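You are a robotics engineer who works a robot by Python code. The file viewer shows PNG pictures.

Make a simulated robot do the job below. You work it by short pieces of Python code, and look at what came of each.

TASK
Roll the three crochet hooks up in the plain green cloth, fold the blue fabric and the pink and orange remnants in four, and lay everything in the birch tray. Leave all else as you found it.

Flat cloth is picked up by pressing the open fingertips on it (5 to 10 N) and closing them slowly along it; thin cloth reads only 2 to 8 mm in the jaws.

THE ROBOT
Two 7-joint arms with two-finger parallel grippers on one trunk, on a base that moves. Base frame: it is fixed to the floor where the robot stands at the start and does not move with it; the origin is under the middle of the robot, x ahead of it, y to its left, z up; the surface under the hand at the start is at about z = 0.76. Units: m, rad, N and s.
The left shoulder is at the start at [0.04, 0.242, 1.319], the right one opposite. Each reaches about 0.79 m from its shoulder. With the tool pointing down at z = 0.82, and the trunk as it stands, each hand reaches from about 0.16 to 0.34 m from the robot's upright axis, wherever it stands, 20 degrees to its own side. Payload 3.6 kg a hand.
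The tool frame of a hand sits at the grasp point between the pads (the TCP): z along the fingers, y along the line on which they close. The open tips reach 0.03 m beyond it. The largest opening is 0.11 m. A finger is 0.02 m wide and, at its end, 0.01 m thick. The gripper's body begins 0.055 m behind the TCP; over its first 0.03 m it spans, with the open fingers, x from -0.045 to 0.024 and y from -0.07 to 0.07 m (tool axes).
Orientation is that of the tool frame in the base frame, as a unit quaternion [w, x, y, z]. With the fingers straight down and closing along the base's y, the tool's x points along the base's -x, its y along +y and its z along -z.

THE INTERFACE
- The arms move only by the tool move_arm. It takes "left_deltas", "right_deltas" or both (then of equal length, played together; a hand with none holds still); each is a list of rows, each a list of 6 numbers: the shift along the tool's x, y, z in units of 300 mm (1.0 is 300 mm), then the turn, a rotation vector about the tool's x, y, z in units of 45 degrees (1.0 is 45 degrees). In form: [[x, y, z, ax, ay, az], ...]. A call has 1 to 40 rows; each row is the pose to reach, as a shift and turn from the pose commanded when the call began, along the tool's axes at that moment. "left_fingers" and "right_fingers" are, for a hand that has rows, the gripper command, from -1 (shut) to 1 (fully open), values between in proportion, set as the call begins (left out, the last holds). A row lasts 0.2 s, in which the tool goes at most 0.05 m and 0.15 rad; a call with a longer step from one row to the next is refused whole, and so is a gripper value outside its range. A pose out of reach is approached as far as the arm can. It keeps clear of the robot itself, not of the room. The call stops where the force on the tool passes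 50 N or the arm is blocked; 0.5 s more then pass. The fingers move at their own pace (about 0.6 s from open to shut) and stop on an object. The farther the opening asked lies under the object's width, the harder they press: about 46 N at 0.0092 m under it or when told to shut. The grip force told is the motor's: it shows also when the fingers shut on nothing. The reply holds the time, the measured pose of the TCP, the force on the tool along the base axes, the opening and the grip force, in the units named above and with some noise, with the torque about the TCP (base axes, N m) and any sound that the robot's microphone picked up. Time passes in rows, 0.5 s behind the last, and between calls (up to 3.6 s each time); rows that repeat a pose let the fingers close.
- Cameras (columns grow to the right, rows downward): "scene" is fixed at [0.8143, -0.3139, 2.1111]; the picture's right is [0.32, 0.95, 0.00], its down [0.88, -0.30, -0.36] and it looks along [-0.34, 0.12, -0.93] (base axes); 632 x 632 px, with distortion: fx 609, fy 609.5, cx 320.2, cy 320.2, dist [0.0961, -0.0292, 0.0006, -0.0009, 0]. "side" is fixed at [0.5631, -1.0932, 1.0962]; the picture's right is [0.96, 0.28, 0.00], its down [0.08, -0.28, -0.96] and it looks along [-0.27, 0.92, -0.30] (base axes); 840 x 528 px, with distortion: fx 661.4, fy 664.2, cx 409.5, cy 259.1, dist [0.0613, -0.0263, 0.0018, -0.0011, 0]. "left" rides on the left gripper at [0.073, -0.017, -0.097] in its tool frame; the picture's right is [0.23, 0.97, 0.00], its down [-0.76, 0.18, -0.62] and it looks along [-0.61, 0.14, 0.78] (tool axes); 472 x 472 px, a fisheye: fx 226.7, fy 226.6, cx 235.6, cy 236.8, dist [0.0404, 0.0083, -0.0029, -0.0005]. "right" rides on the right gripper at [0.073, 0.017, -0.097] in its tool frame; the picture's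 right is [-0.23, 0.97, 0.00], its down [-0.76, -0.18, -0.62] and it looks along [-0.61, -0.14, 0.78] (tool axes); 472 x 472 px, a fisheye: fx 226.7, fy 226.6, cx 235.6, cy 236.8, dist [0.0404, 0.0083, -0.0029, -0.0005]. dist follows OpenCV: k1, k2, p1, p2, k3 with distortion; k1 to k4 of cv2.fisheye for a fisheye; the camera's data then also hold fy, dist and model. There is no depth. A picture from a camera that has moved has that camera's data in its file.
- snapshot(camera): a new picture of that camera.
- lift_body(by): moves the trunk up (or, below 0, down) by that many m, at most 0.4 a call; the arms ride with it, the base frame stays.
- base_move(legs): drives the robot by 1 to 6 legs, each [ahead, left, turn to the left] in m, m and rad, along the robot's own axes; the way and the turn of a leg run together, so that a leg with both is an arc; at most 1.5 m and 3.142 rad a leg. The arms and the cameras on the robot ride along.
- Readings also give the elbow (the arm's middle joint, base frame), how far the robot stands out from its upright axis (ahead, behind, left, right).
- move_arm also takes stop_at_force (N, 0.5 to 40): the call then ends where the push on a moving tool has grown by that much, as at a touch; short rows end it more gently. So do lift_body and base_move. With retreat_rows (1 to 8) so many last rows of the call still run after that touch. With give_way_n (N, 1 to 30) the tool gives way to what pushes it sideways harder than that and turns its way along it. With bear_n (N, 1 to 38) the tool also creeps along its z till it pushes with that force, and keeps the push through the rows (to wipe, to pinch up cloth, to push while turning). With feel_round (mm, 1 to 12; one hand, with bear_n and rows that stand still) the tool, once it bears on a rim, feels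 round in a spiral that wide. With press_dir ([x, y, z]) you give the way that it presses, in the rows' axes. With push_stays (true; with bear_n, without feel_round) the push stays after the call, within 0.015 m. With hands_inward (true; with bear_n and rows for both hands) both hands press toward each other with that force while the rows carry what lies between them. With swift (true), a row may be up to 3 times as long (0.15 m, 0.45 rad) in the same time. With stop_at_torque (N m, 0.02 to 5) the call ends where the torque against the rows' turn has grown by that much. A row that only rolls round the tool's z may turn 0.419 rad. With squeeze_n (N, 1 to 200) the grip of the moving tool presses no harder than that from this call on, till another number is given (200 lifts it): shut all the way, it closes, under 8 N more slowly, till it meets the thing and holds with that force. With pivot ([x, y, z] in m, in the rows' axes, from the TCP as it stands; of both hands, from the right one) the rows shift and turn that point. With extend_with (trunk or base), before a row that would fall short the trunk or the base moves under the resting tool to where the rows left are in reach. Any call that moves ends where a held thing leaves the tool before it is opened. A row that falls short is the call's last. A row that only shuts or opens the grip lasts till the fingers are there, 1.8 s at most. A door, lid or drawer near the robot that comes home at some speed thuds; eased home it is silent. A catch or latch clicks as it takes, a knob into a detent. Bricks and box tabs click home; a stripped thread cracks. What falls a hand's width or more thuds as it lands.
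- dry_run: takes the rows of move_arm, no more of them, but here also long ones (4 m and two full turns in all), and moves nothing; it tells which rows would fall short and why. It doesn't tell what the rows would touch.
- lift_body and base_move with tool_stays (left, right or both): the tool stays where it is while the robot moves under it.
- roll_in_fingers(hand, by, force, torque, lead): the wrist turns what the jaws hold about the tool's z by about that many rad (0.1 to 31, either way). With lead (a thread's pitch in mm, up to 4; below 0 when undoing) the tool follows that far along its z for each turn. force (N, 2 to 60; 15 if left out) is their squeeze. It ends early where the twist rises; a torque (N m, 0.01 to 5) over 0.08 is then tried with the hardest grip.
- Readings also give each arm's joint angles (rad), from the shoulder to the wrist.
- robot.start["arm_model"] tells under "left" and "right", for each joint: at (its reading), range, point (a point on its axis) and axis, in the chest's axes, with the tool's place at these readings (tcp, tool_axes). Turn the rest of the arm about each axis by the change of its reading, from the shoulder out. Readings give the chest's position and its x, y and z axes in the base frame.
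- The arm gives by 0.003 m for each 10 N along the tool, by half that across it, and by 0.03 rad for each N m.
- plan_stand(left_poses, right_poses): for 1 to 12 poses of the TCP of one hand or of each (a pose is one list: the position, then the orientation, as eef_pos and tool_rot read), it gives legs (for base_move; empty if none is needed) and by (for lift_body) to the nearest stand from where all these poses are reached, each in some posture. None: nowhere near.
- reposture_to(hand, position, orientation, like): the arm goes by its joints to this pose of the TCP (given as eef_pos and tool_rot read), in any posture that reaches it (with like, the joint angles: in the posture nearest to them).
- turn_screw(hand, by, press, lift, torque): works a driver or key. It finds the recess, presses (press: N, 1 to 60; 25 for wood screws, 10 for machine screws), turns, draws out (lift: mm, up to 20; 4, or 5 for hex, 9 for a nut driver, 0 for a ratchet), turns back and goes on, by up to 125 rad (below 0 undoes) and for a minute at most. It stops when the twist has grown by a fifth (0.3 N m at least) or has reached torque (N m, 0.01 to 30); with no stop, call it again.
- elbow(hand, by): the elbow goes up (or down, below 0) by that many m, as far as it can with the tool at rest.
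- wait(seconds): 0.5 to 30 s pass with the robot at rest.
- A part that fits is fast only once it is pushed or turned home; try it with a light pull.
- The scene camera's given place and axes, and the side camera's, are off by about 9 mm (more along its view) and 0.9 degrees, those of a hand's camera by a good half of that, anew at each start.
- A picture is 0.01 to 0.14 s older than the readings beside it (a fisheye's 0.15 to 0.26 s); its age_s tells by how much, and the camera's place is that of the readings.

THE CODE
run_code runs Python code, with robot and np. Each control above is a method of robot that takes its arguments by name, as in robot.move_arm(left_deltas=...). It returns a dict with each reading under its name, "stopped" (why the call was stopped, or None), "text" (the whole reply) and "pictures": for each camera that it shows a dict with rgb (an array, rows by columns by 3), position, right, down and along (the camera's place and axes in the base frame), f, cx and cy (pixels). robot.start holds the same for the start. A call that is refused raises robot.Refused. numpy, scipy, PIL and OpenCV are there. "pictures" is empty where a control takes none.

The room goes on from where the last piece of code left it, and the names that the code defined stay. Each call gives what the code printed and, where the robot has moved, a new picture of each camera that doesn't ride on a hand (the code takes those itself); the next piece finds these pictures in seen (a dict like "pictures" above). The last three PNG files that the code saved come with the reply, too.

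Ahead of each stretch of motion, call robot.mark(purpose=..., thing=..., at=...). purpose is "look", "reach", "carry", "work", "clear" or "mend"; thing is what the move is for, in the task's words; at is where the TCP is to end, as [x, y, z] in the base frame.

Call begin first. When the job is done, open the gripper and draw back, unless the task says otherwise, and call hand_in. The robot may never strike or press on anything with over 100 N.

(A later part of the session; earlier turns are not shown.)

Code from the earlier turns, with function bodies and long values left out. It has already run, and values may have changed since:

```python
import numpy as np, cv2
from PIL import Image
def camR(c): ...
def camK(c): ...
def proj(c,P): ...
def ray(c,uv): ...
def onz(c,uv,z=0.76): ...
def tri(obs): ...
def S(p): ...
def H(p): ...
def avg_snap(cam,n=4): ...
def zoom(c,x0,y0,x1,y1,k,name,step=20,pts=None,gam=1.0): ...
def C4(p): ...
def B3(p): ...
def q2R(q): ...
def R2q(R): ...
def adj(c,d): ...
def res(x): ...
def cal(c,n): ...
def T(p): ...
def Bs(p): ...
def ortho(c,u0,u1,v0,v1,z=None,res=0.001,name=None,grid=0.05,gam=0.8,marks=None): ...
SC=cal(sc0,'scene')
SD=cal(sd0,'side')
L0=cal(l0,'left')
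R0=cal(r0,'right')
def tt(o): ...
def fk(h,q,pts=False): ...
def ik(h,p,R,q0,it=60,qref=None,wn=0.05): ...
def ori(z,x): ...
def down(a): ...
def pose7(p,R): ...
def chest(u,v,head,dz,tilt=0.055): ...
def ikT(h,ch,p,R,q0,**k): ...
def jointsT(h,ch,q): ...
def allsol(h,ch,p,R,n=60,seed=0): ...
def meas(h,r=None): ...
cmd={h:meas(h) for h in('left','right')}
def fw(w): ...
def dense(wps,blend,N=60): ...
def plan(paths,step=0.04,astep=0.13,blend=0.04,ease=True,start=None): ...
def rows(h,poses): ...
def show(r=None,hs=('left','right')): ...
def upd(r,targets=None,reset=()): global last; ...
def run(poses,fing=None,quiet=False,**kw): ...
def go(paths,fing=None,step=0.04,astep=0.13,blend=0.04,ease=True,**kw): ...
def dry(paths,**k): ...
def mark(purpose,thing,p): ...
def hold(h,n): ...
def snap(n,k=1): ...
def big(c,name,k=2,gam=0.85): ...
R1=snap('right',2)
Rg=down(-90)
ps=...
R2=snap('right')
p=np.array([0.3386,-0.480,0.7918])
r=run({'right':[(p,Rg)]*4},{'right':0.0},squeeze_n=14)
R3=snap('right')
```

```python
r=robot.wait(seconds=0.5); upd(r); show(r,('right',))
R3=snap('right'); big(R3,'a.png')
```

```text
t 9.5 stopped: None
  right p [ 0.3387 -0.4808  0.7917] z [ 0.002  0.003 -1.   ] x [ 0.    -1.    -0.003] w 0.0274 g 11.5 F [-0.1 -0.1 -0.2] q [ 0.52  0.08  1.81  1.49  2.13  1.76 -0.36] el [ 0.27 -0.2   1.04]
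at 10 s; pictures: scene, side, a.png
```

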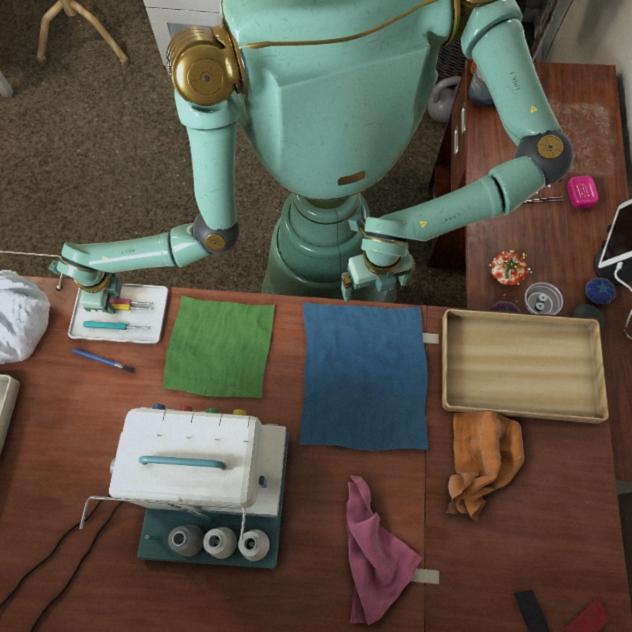

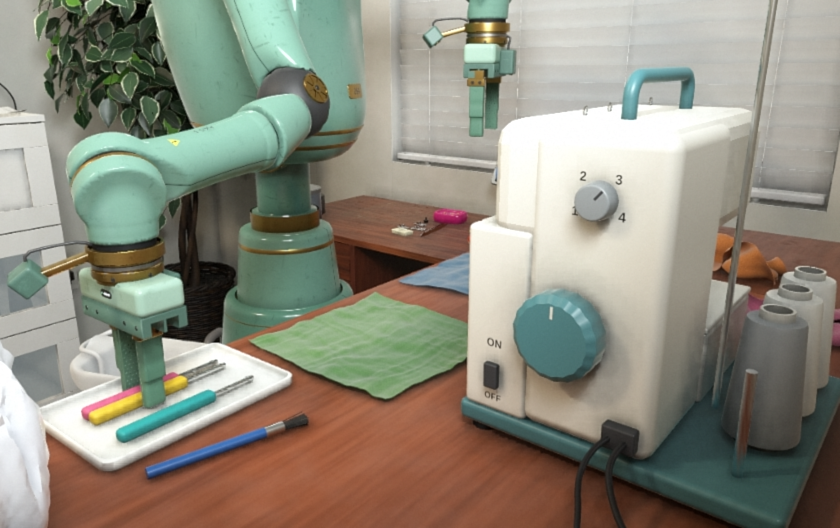

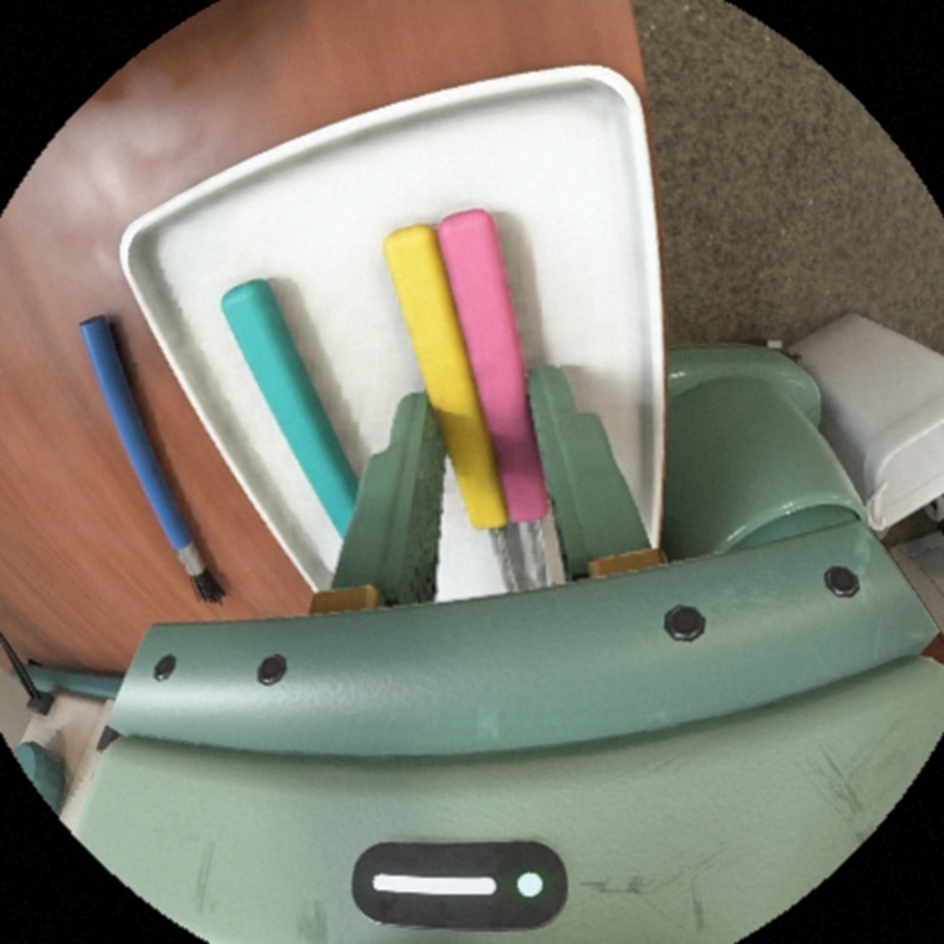

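```python
mark('carry','crochet hooks',[0.383,-0.243,0.792])
go({'right':[([0.340,-0.476,0.835],down(-90)),([0.383,-0.27,0.84],down(-175)),([0.383,-0.243,0.812],down(180))]},step=0.035,blend=0.03)
R4=snap('right',2); big(R4,'a.png')
ortho(R4,0.26,0.50,-0.37,-0.07,z=0.762,res=0.0003,name='b.png',grid=0.02)
```

```text
t 13.2 stopped: None
  right p [ 0.3839 -0.2422  0.8123] z [-0.001  0.004 -1.   ] x [-1.     0.004  0.001] w 0.0274 g 11.6 F [ 0.1 -0.3  0. ] q [ 1.16 -0.41  2.2   1.86  2.    1.2   1.4 ] el [ 0.33 -0.01  1.17]
   right joints allow a turn about the tool's z of: [1.745, -4.363]
at 13 s; pictures: scene, side, a.png, b.png
```

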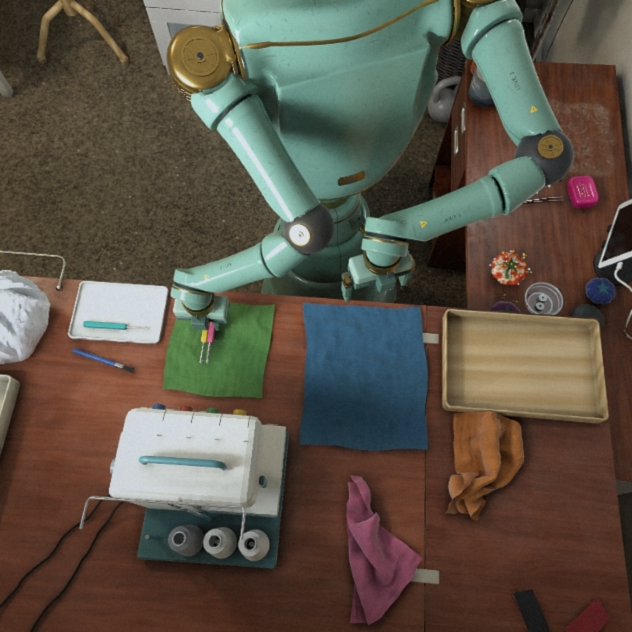

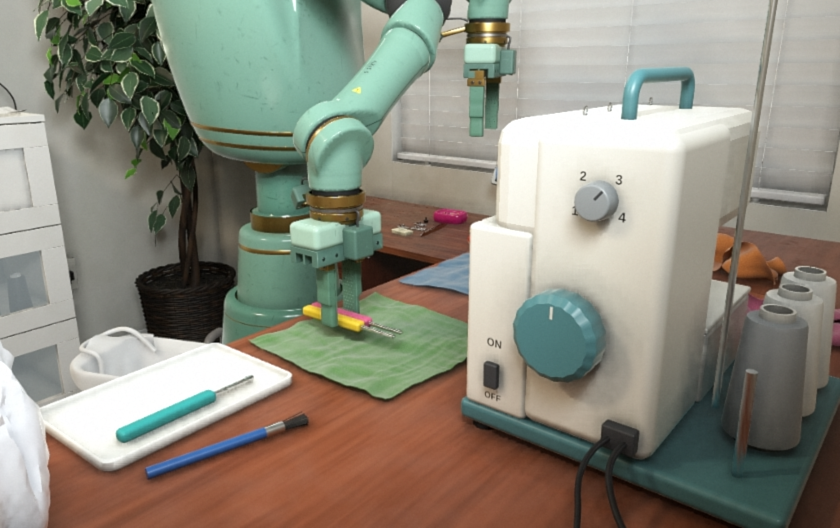

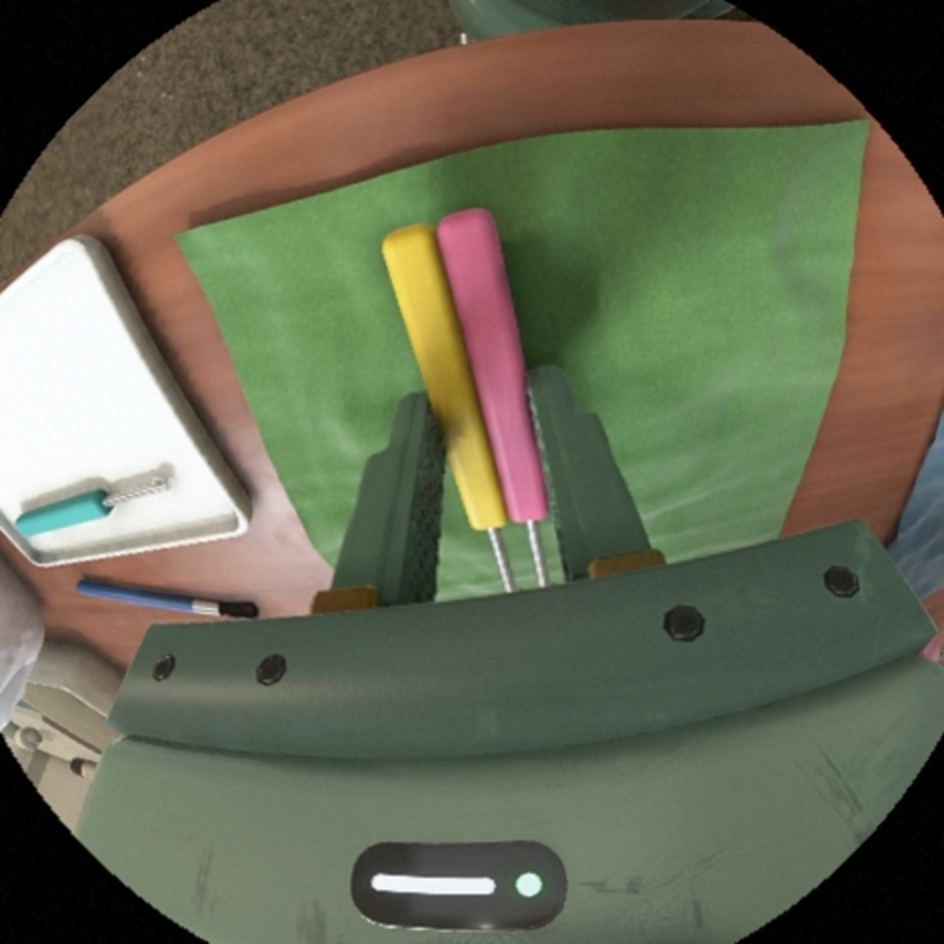

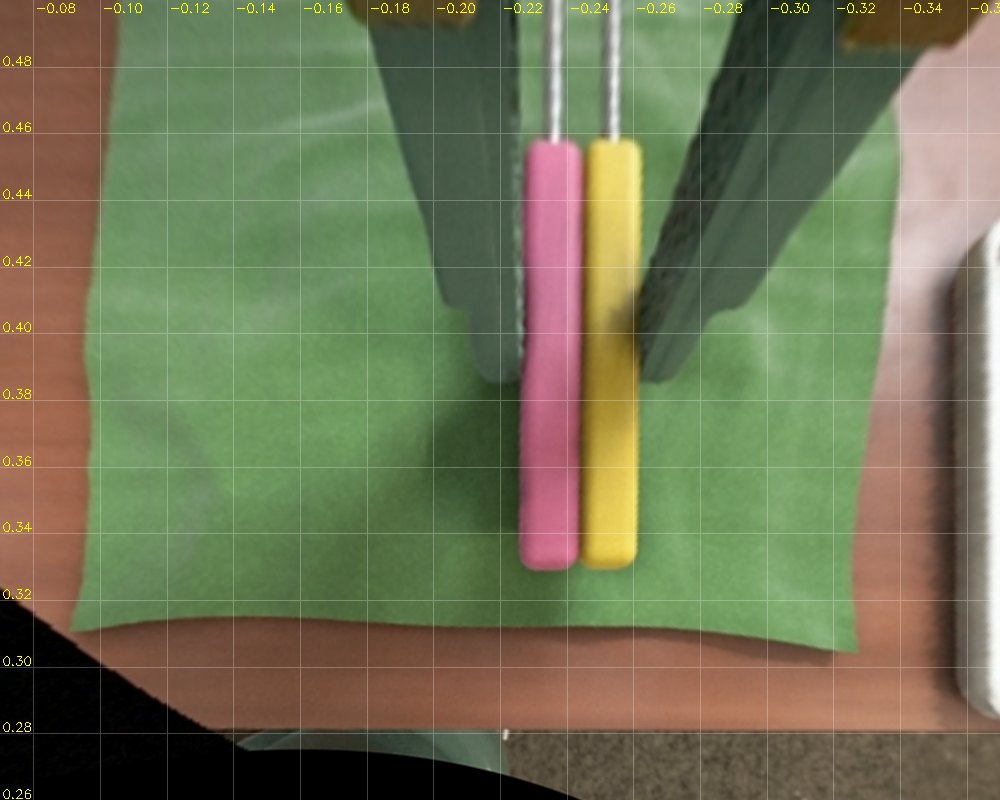

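```python
Rg=down(180)
r=run({'right':[(np.array([0.384,-0.243,z]),Rg) for z in (0.806,0.801,0.798,0.795,0.792,0.789,0.786,0.783)]},stop_at_force=1.5)
R5=snap('right'); big(R5,'a.png')
```

```text
t 17.5 stopped: stopped in row 8 (right hand): the force on the tool changed by as much as was asked; the commanded pose now lies on the row's line, as far along as the tool got
  right p [ 0.3841 -0.2437  0.7895] z [-0.001  0.006 -1.   ] x [-1.     0.004  0.001] w 0.0274 g 12.0 F [0.6 0.2 0.1] q [ 1.11 -0.39  2.19  1.77  2.03  1.16  1.43] el [ 0.32 -0.02  1.16]
   right joints allow a turn about the tool's z of: [1.745, -4.363] | stopped in row 8 (right hand): the force on the tool changed by as much as was asked; the commanded pose now lies on the row's line, as far along as the tool got
at 18 s; pictures: scene, side, a.png
```

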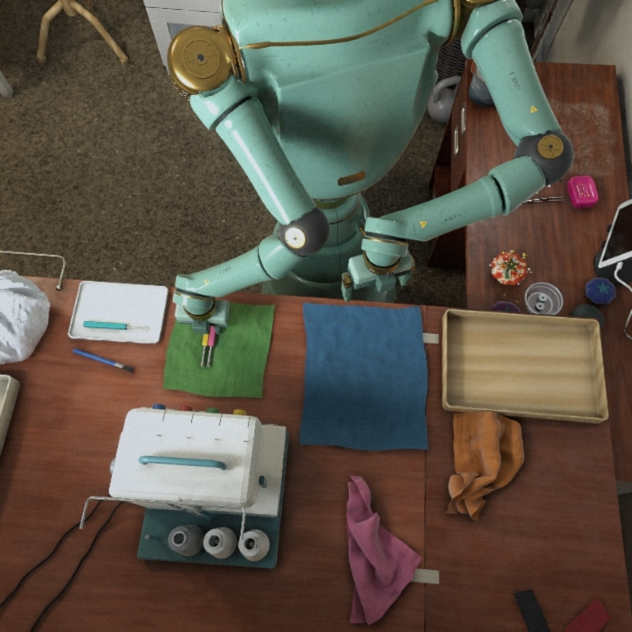

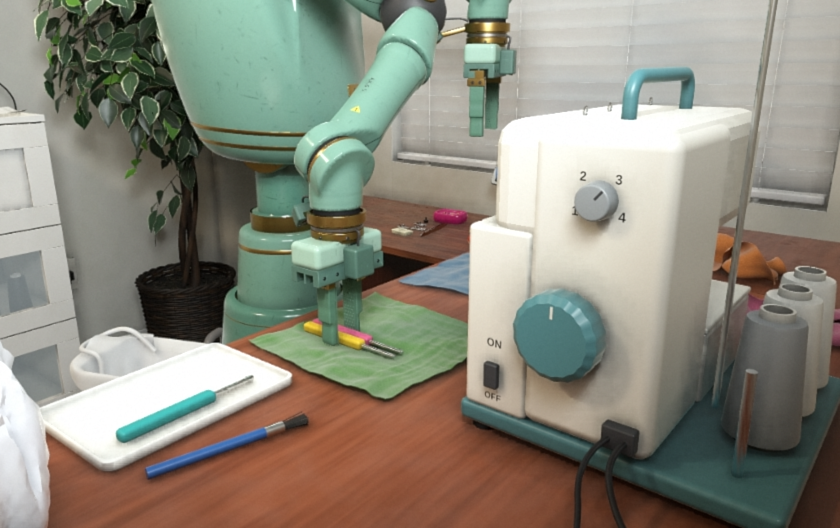

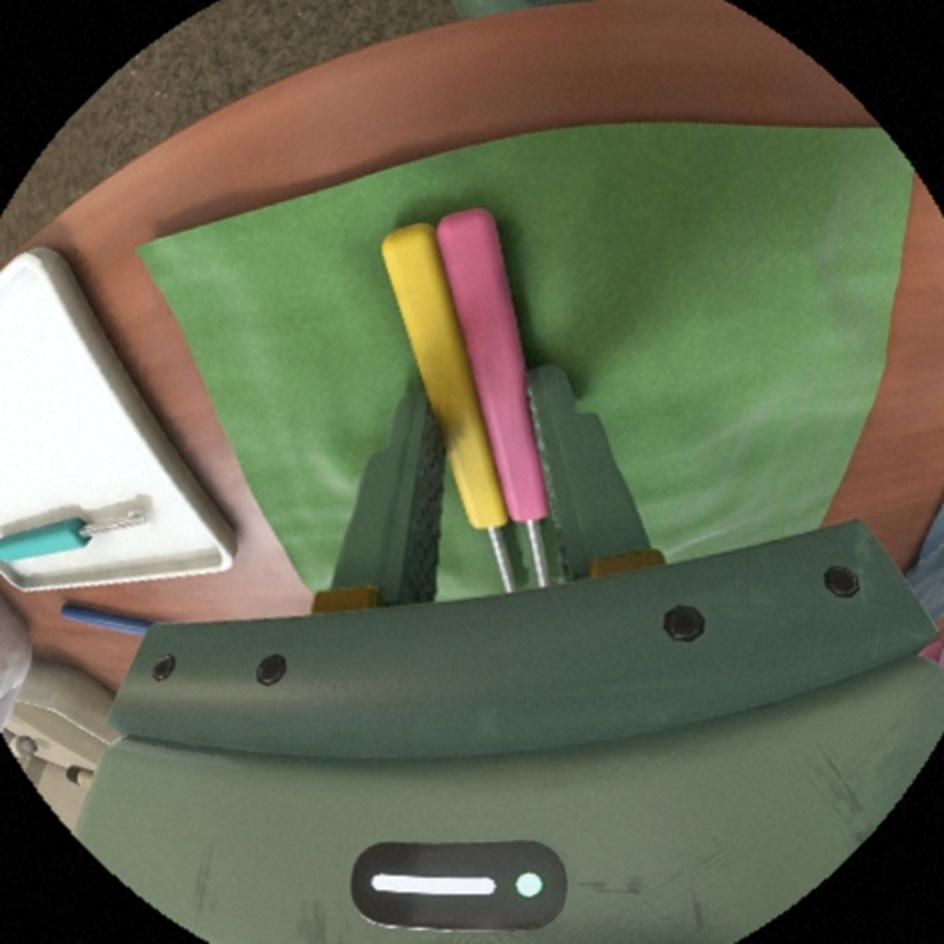

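```python
mark('clear','crochet hooks',[0.384,-0.243,0.825])
p0=cmd['right'][0]
run({'right':[(p0+[0,0,0.001],Rg),(p0+[0,0,0.002],Rg),(p0+[0,0,0.004],Rg),(p0+[0,0,0.02],Rg)]},{'right':0.034},quiet=True)
mark('reach','crochet hooks',[0.3885,-0.480,0.792])
go({'right':[([0.384,-0.255,0.84],down(-175)),([0.3885,-0.478,0.84],down(-90)),([0.3885,-0.480,0.812],down(-90))]},step=0.04,blend=0.03)
R6=snap('right'); 
ortho(R6,0.33,0.45,-0.58,-0.34,z=0.772,res=0.00025,name='b.png',grid=0.02);
```

```text
t 22.3 stopped: None
  right p [ 0.3888 -0.4799  0.813 ] z [ 0.002  0.003 -1.   ] x [ 0.005 -1.    -0.003] w 0.0343 g 0.0 F [ 0.2 -0.1  0.2] q [ 0.83  0.19  1.98  1.44  1.88  1.58 -0.41] el [ 0.35 -0.21  1.09]
   right joints allow a turn about the tool's z of: [3.491, -3.316]
at 22 s; pictures: scene, side, b.png
```

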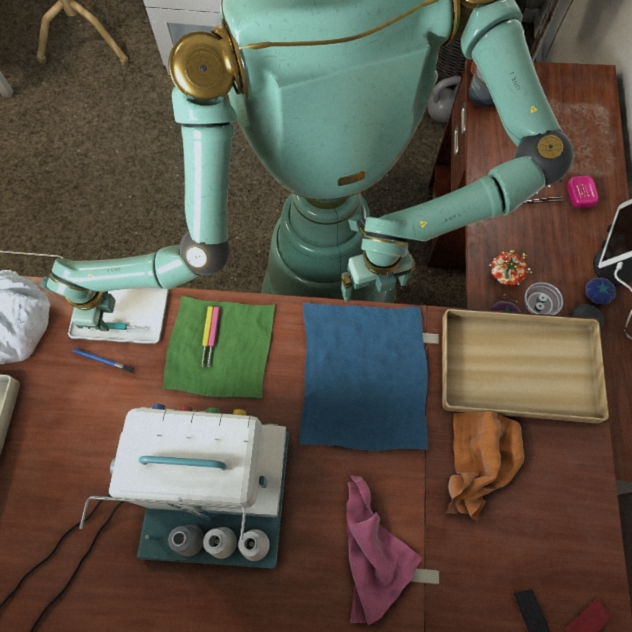

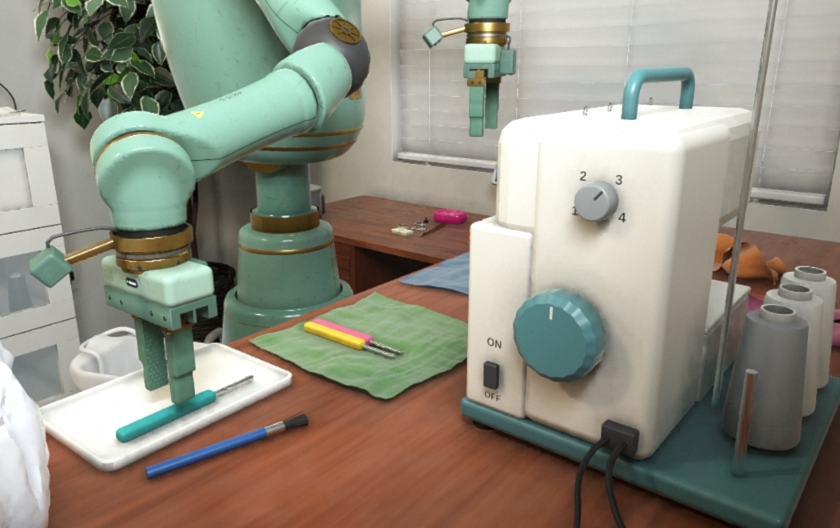

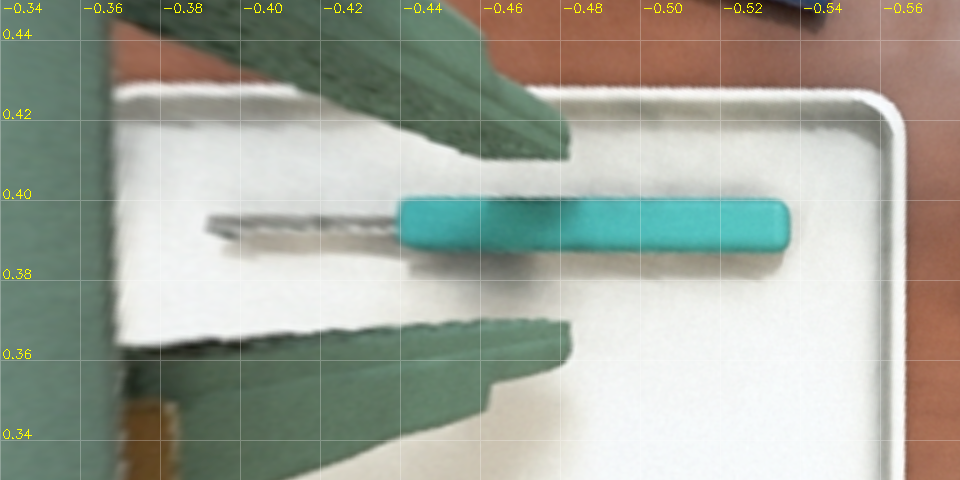

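```python
def grip(hs,w,n=1,**kw):
    hs=(hs,) if isinstance(hs,str) else hs
    a={}
    for h in hs: a[h+'_deltas']=[[0.0]*6]*n; a[h+'_fingers']=fw(w[h] if isinstance(w,dict) else w)
    r=robot.move_arm(**a,**kw); upd(r,reset=hs if ('bear_n' in kw or r['stopped']) else ()); show(r,hs); return r
go({'right':[([0.3912,-0.480,0.7922],down(-90))]},step=0.012,quiet=True)
r=grip('right',0.0)
if r['right_grasp_force']<8: r=robot.wait(seconds=0.5); upd(r); show(r,('right',))
if 0.011<r['right_width']<0.016:
    mark('carry','crochet hooks',[0.384,-0.2437,0.800])
    go({'right':[([0.391,-0.476,0.84],down(-90)),([0.384,-0.265,0.845],down(-175)),([0.384,-0.2437,0.815],down(180))]},step=0.035,blend=0.03)
R7=snap('right'); big(R7,'a.png')
ortho(R7,0.28,0.50,-0.32,-0.16,z=0.772,res=0.00025,name='b.png',grid=0.02);
```

```text
t 25.1 stopped: None
  right p [ 0.3921 -0.4795  0.7932] z [ 0.001 -0.006 -1.   ] x [ 0.003 -1.     0.006] w 0.0133 g 11.9 F [ 0.1 -0.3 -0.2] q [ 0.79  0.2   1.99  1.36  1.92  1.51 -0.34] el [ 0.34 -0.21  1.09]
   right joints allow a turn about the tool's z of: [3.316, -3.316]
t 29.2 stopped: None
  right p [ 0.3838 -0.2445  0.8155] z [-0.004 -0.001 -1.   ] x [-1.    -0.006  0.004] w 0.0133 g 11.8 F [ 0.3 -0.2 -0.1] q [ 1.17 -0.41  2.2   1.87  1.99  1.2   1.38] el [ 0.33 -0.01  1.17]
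   right joints allow a turn about the tool's z of: [1.745, -4.363]
at 29 s; pictures: scene, side, a.png, b.png
```

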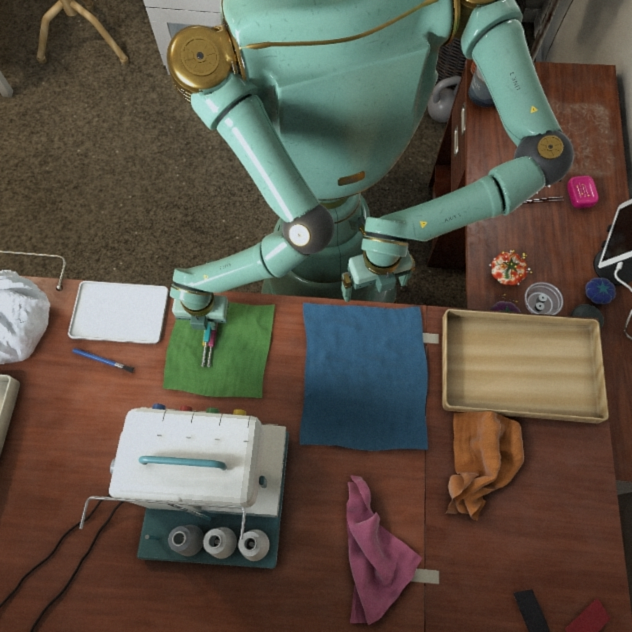

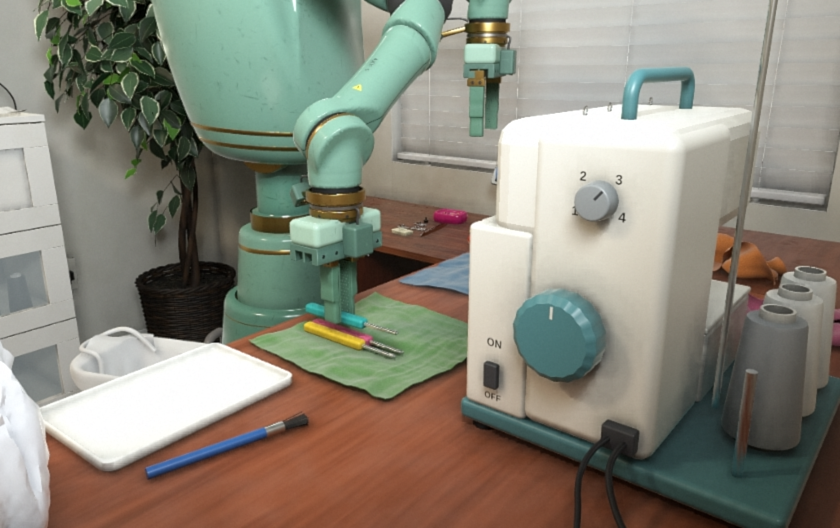

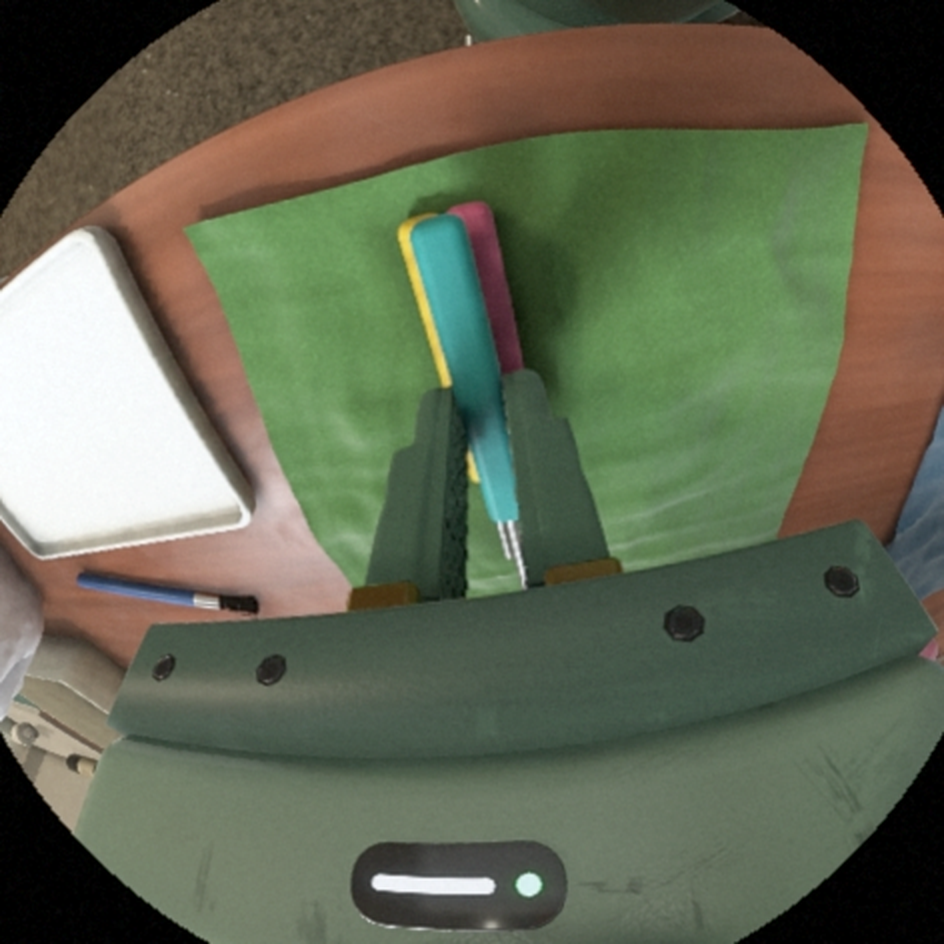

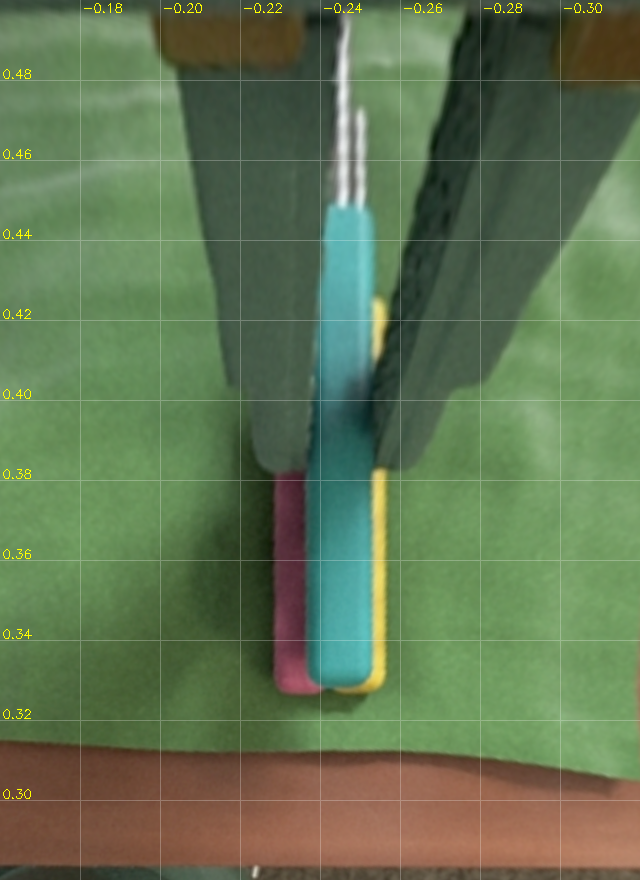

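```python
Rg=down(180)
r=run({'right':[(np.array([0.384,-0.2432,z]),Rg) for z in (0.811,0.807,0.804,0.802,0.800,0.798,0.796,0.794)]},stop_at_force=1.2)
p0=cmd['right'][0]
if p0[2]<0.804:
    mark('clear','crochet hooks',[0.384,-0.243,0.87])
    run({'right':[(p0+[0,0,0.0005],Rg),(p0+[0,0,0.001],Rg),(p0+[0,0,0.003],Rg),(p0+[0,0,0.02],Rg),(p0+[0,0,0.05],Rg),(p0+[0,0,0.07],Rg)]},{'right':0.035})
R8=snap('right',2); big(R8,'a.png')
ortho(R8,0.28,0.58,-0.37,-0.07,z=0.762,res=0.0003,name='b.png',grid=0.02);
zoom(snap('side',2),230,270,480,420,5,'c.png')
```

```text
t 30.8 stopped: stopped in row 5 (right hand): the force on the tool changed by as much as was asked; the commanded pose now lies on the row's line, as far along as the tool got
  right p [ 0.3843 -0.2434  0.8032] z [ 0.  0. -1.] x [-1.     0.002  0.   ] w 0.0133 g 11.4 F [-0.1 -0.4  0.9] q [ 1.14 -0.4   2.2   1.82  2.01  1.17  1.41] el [ 0.33 -0.02  1.17]
   right joints allow a turn about the tool's z of: [1.745, -4.363] | stopped in row 5 (right hand): the force on the tool changed by as much as was asked; the commanded pose now lies on the row's line, as far along as the tool got
t 32.4 stopped: None
  right p [ 0.3837 -0.2433  0.8728] z [ 0.003 -0.004 -1.   ] x [-1.    -0.    -0.003] w 0.0352 g 0.1 F [ 0.2  0.1 -0.1] q [ 1.36 -0.41  2.26  2.06  1.9   1.23  1.28] el [ 0.35 -0.    1.22]
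   right joints allow a turn about the tool's z of: [1.92, -4.189]
at 32 s; pictures: scene, side, a.png, b.png, c.png
```

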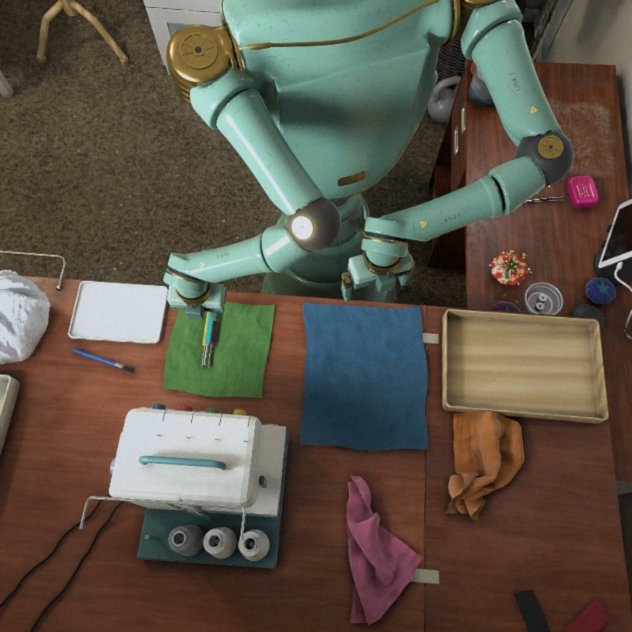

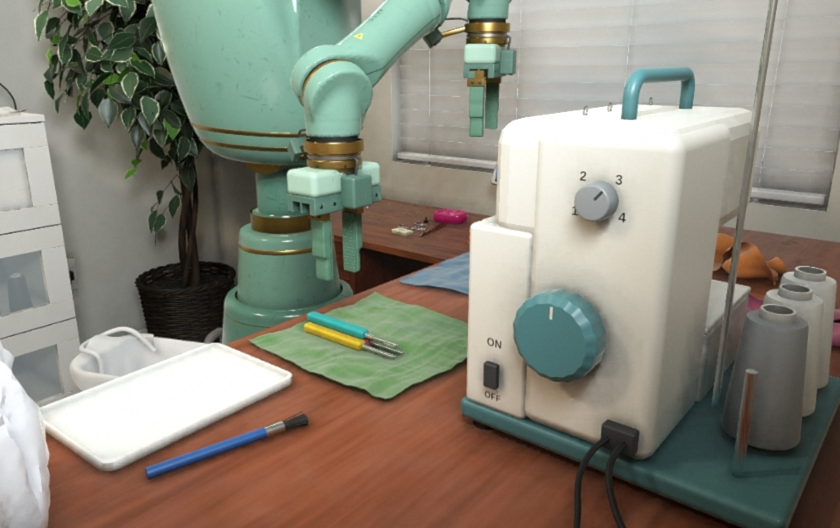

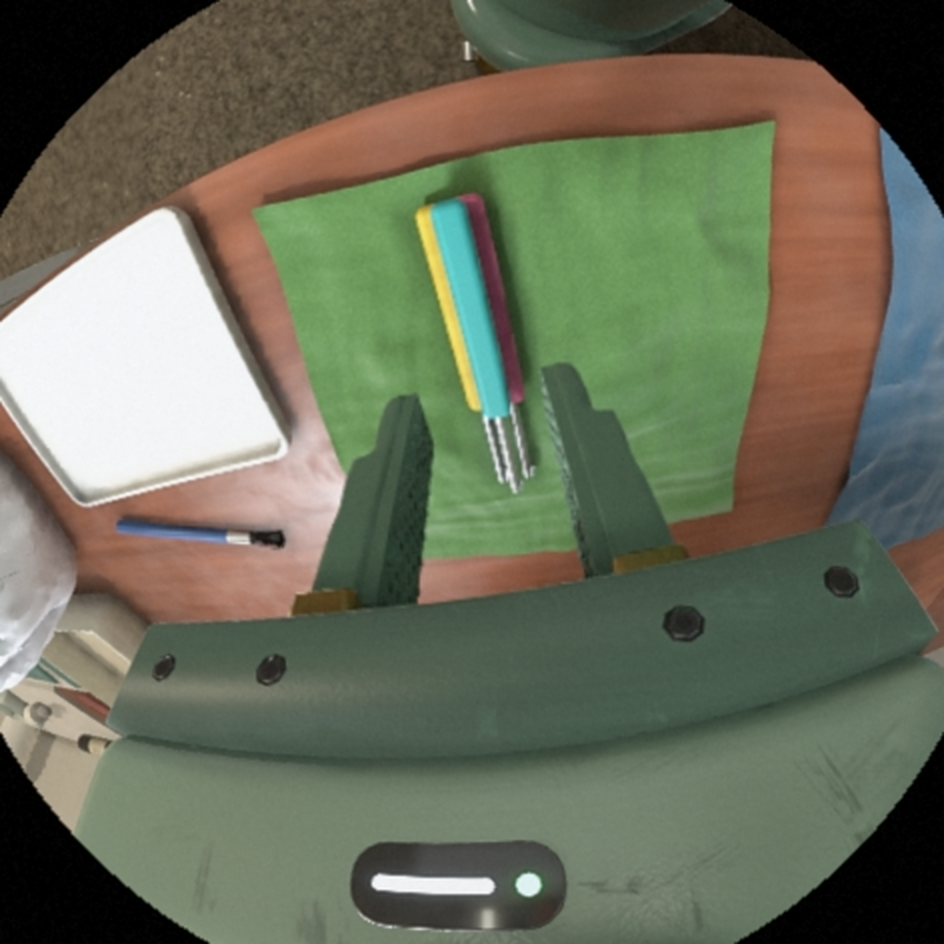

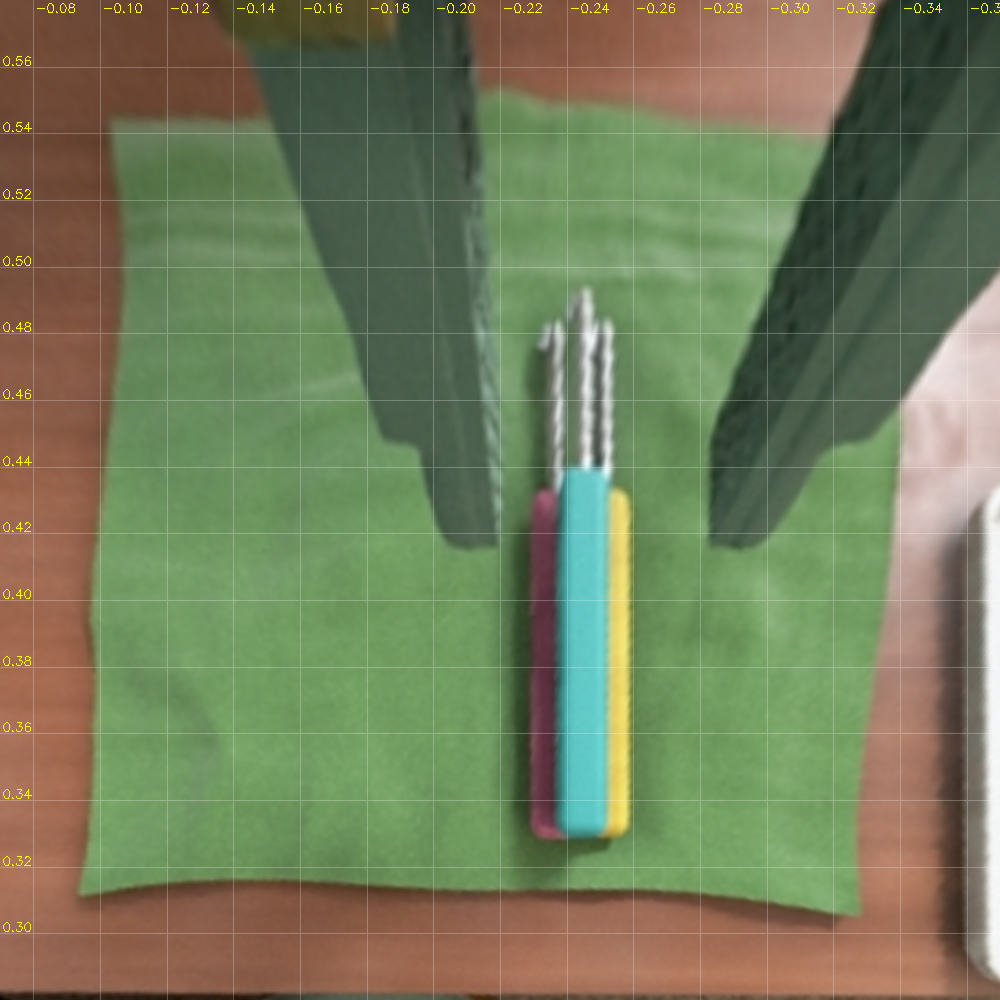

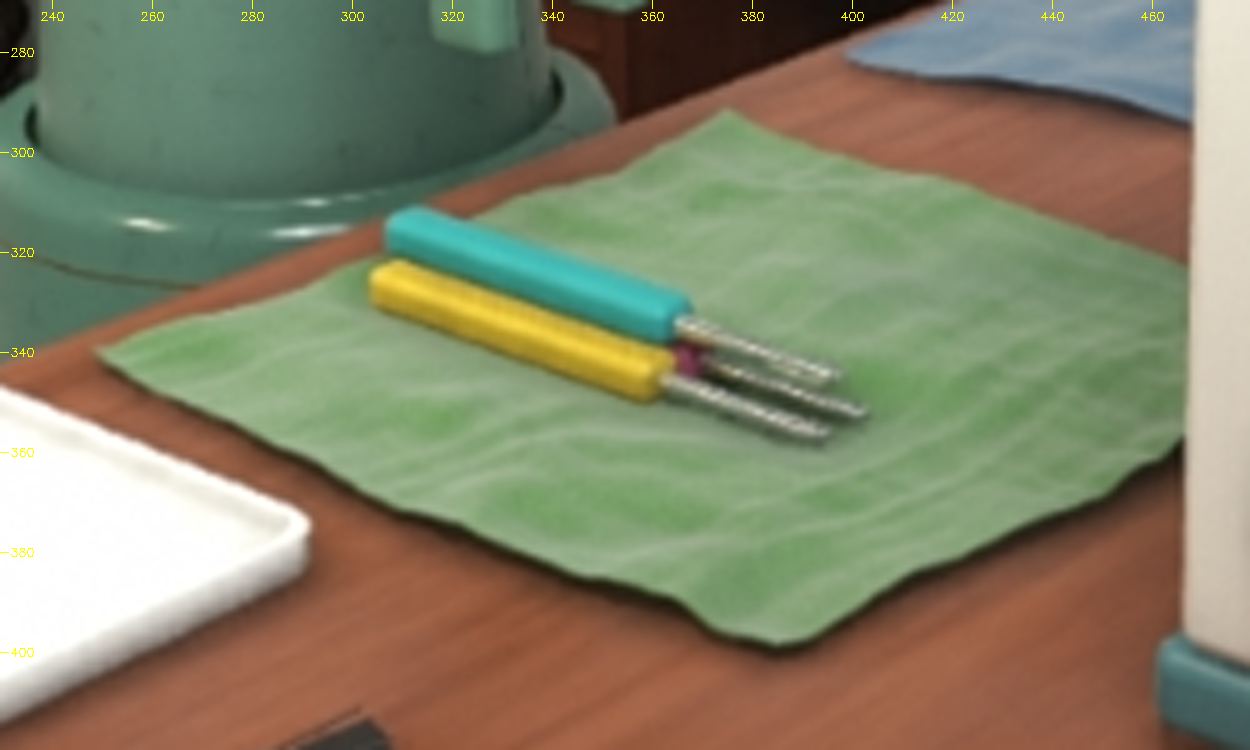

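```python
ims=[ortho(c,-1.0,0.6,-0.8,0.8,z=z,res=0.0025,grid=0.2,gam=0.6) for c,z in((R1,0.0),(L0,0.0),(SC,0.0))]
Image.fromarray(np.hstack(ims)).save('a.png')
ims=[ortho(c,-0.5,0.5,-0.5,0.5,z=z,res=0.0016,grid=0.1,gam=0.6) for c,z in((R1,0.15),(L0,0.15),(R0,0.15))]
Image.fromarray(np.hstack(ims)).save('b.png')
```

```text
at 32 s; pictures: a.png, b.png
```

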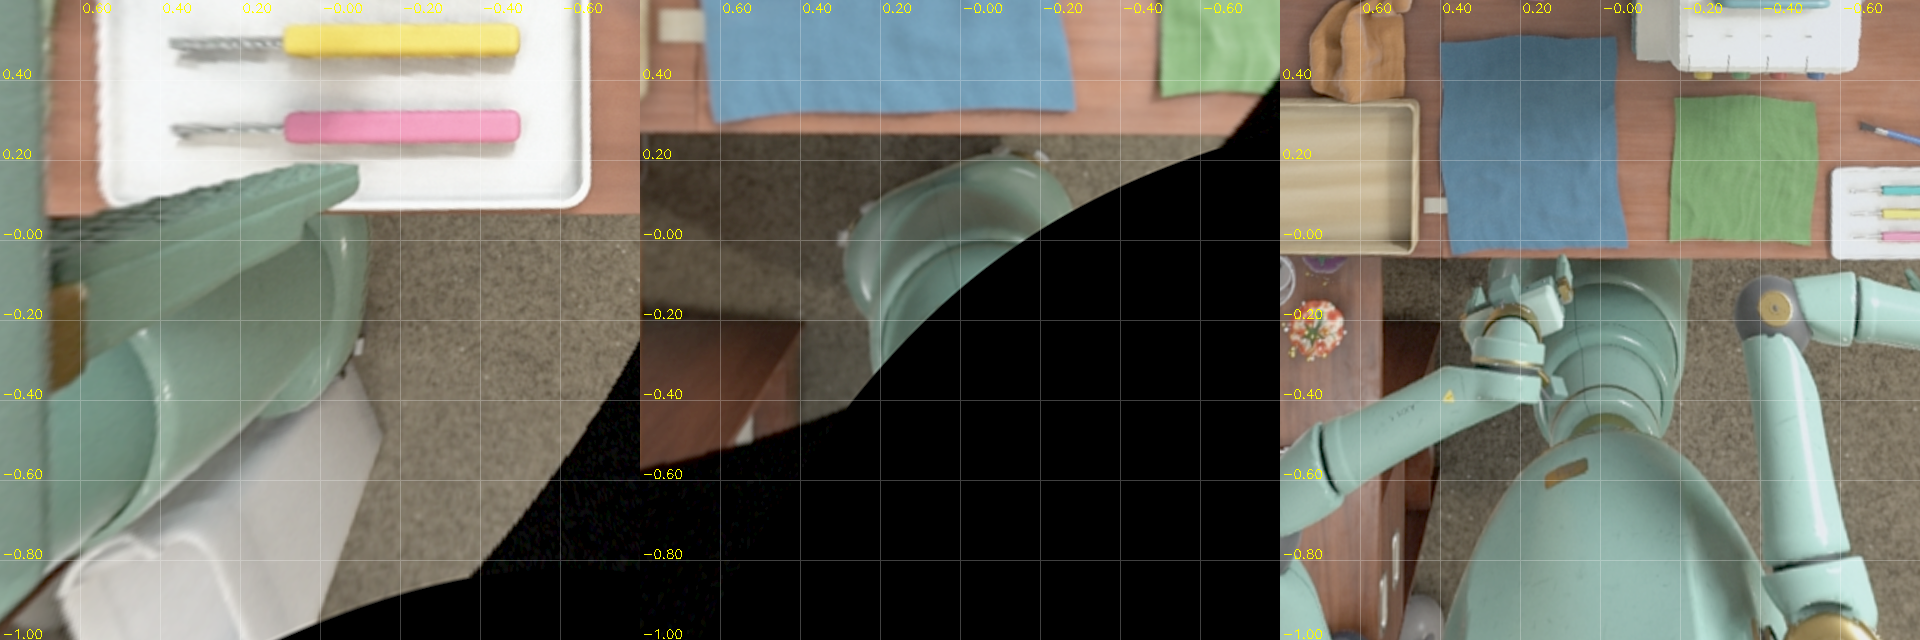

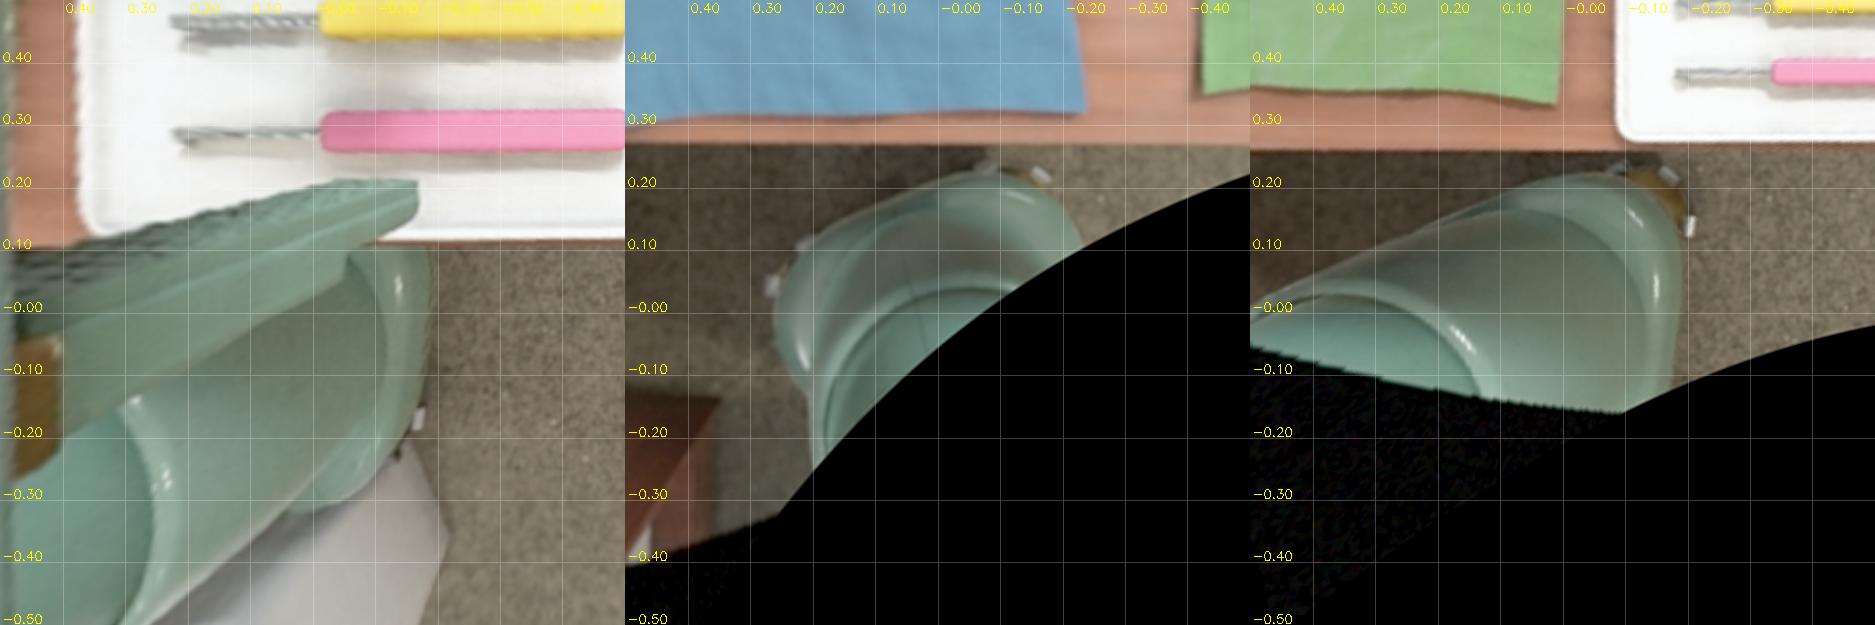

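```python
zoom(R2,320,130,472,300,7,'a.png',gam=0.7)
zoom(SD,40,290,260,420,6,'b.png')
zoom(R1,310,130,472,300,7,'c.png',gam=0.7)
```

```text
at 32 s; pictures: a.png, b.png, c.png
```

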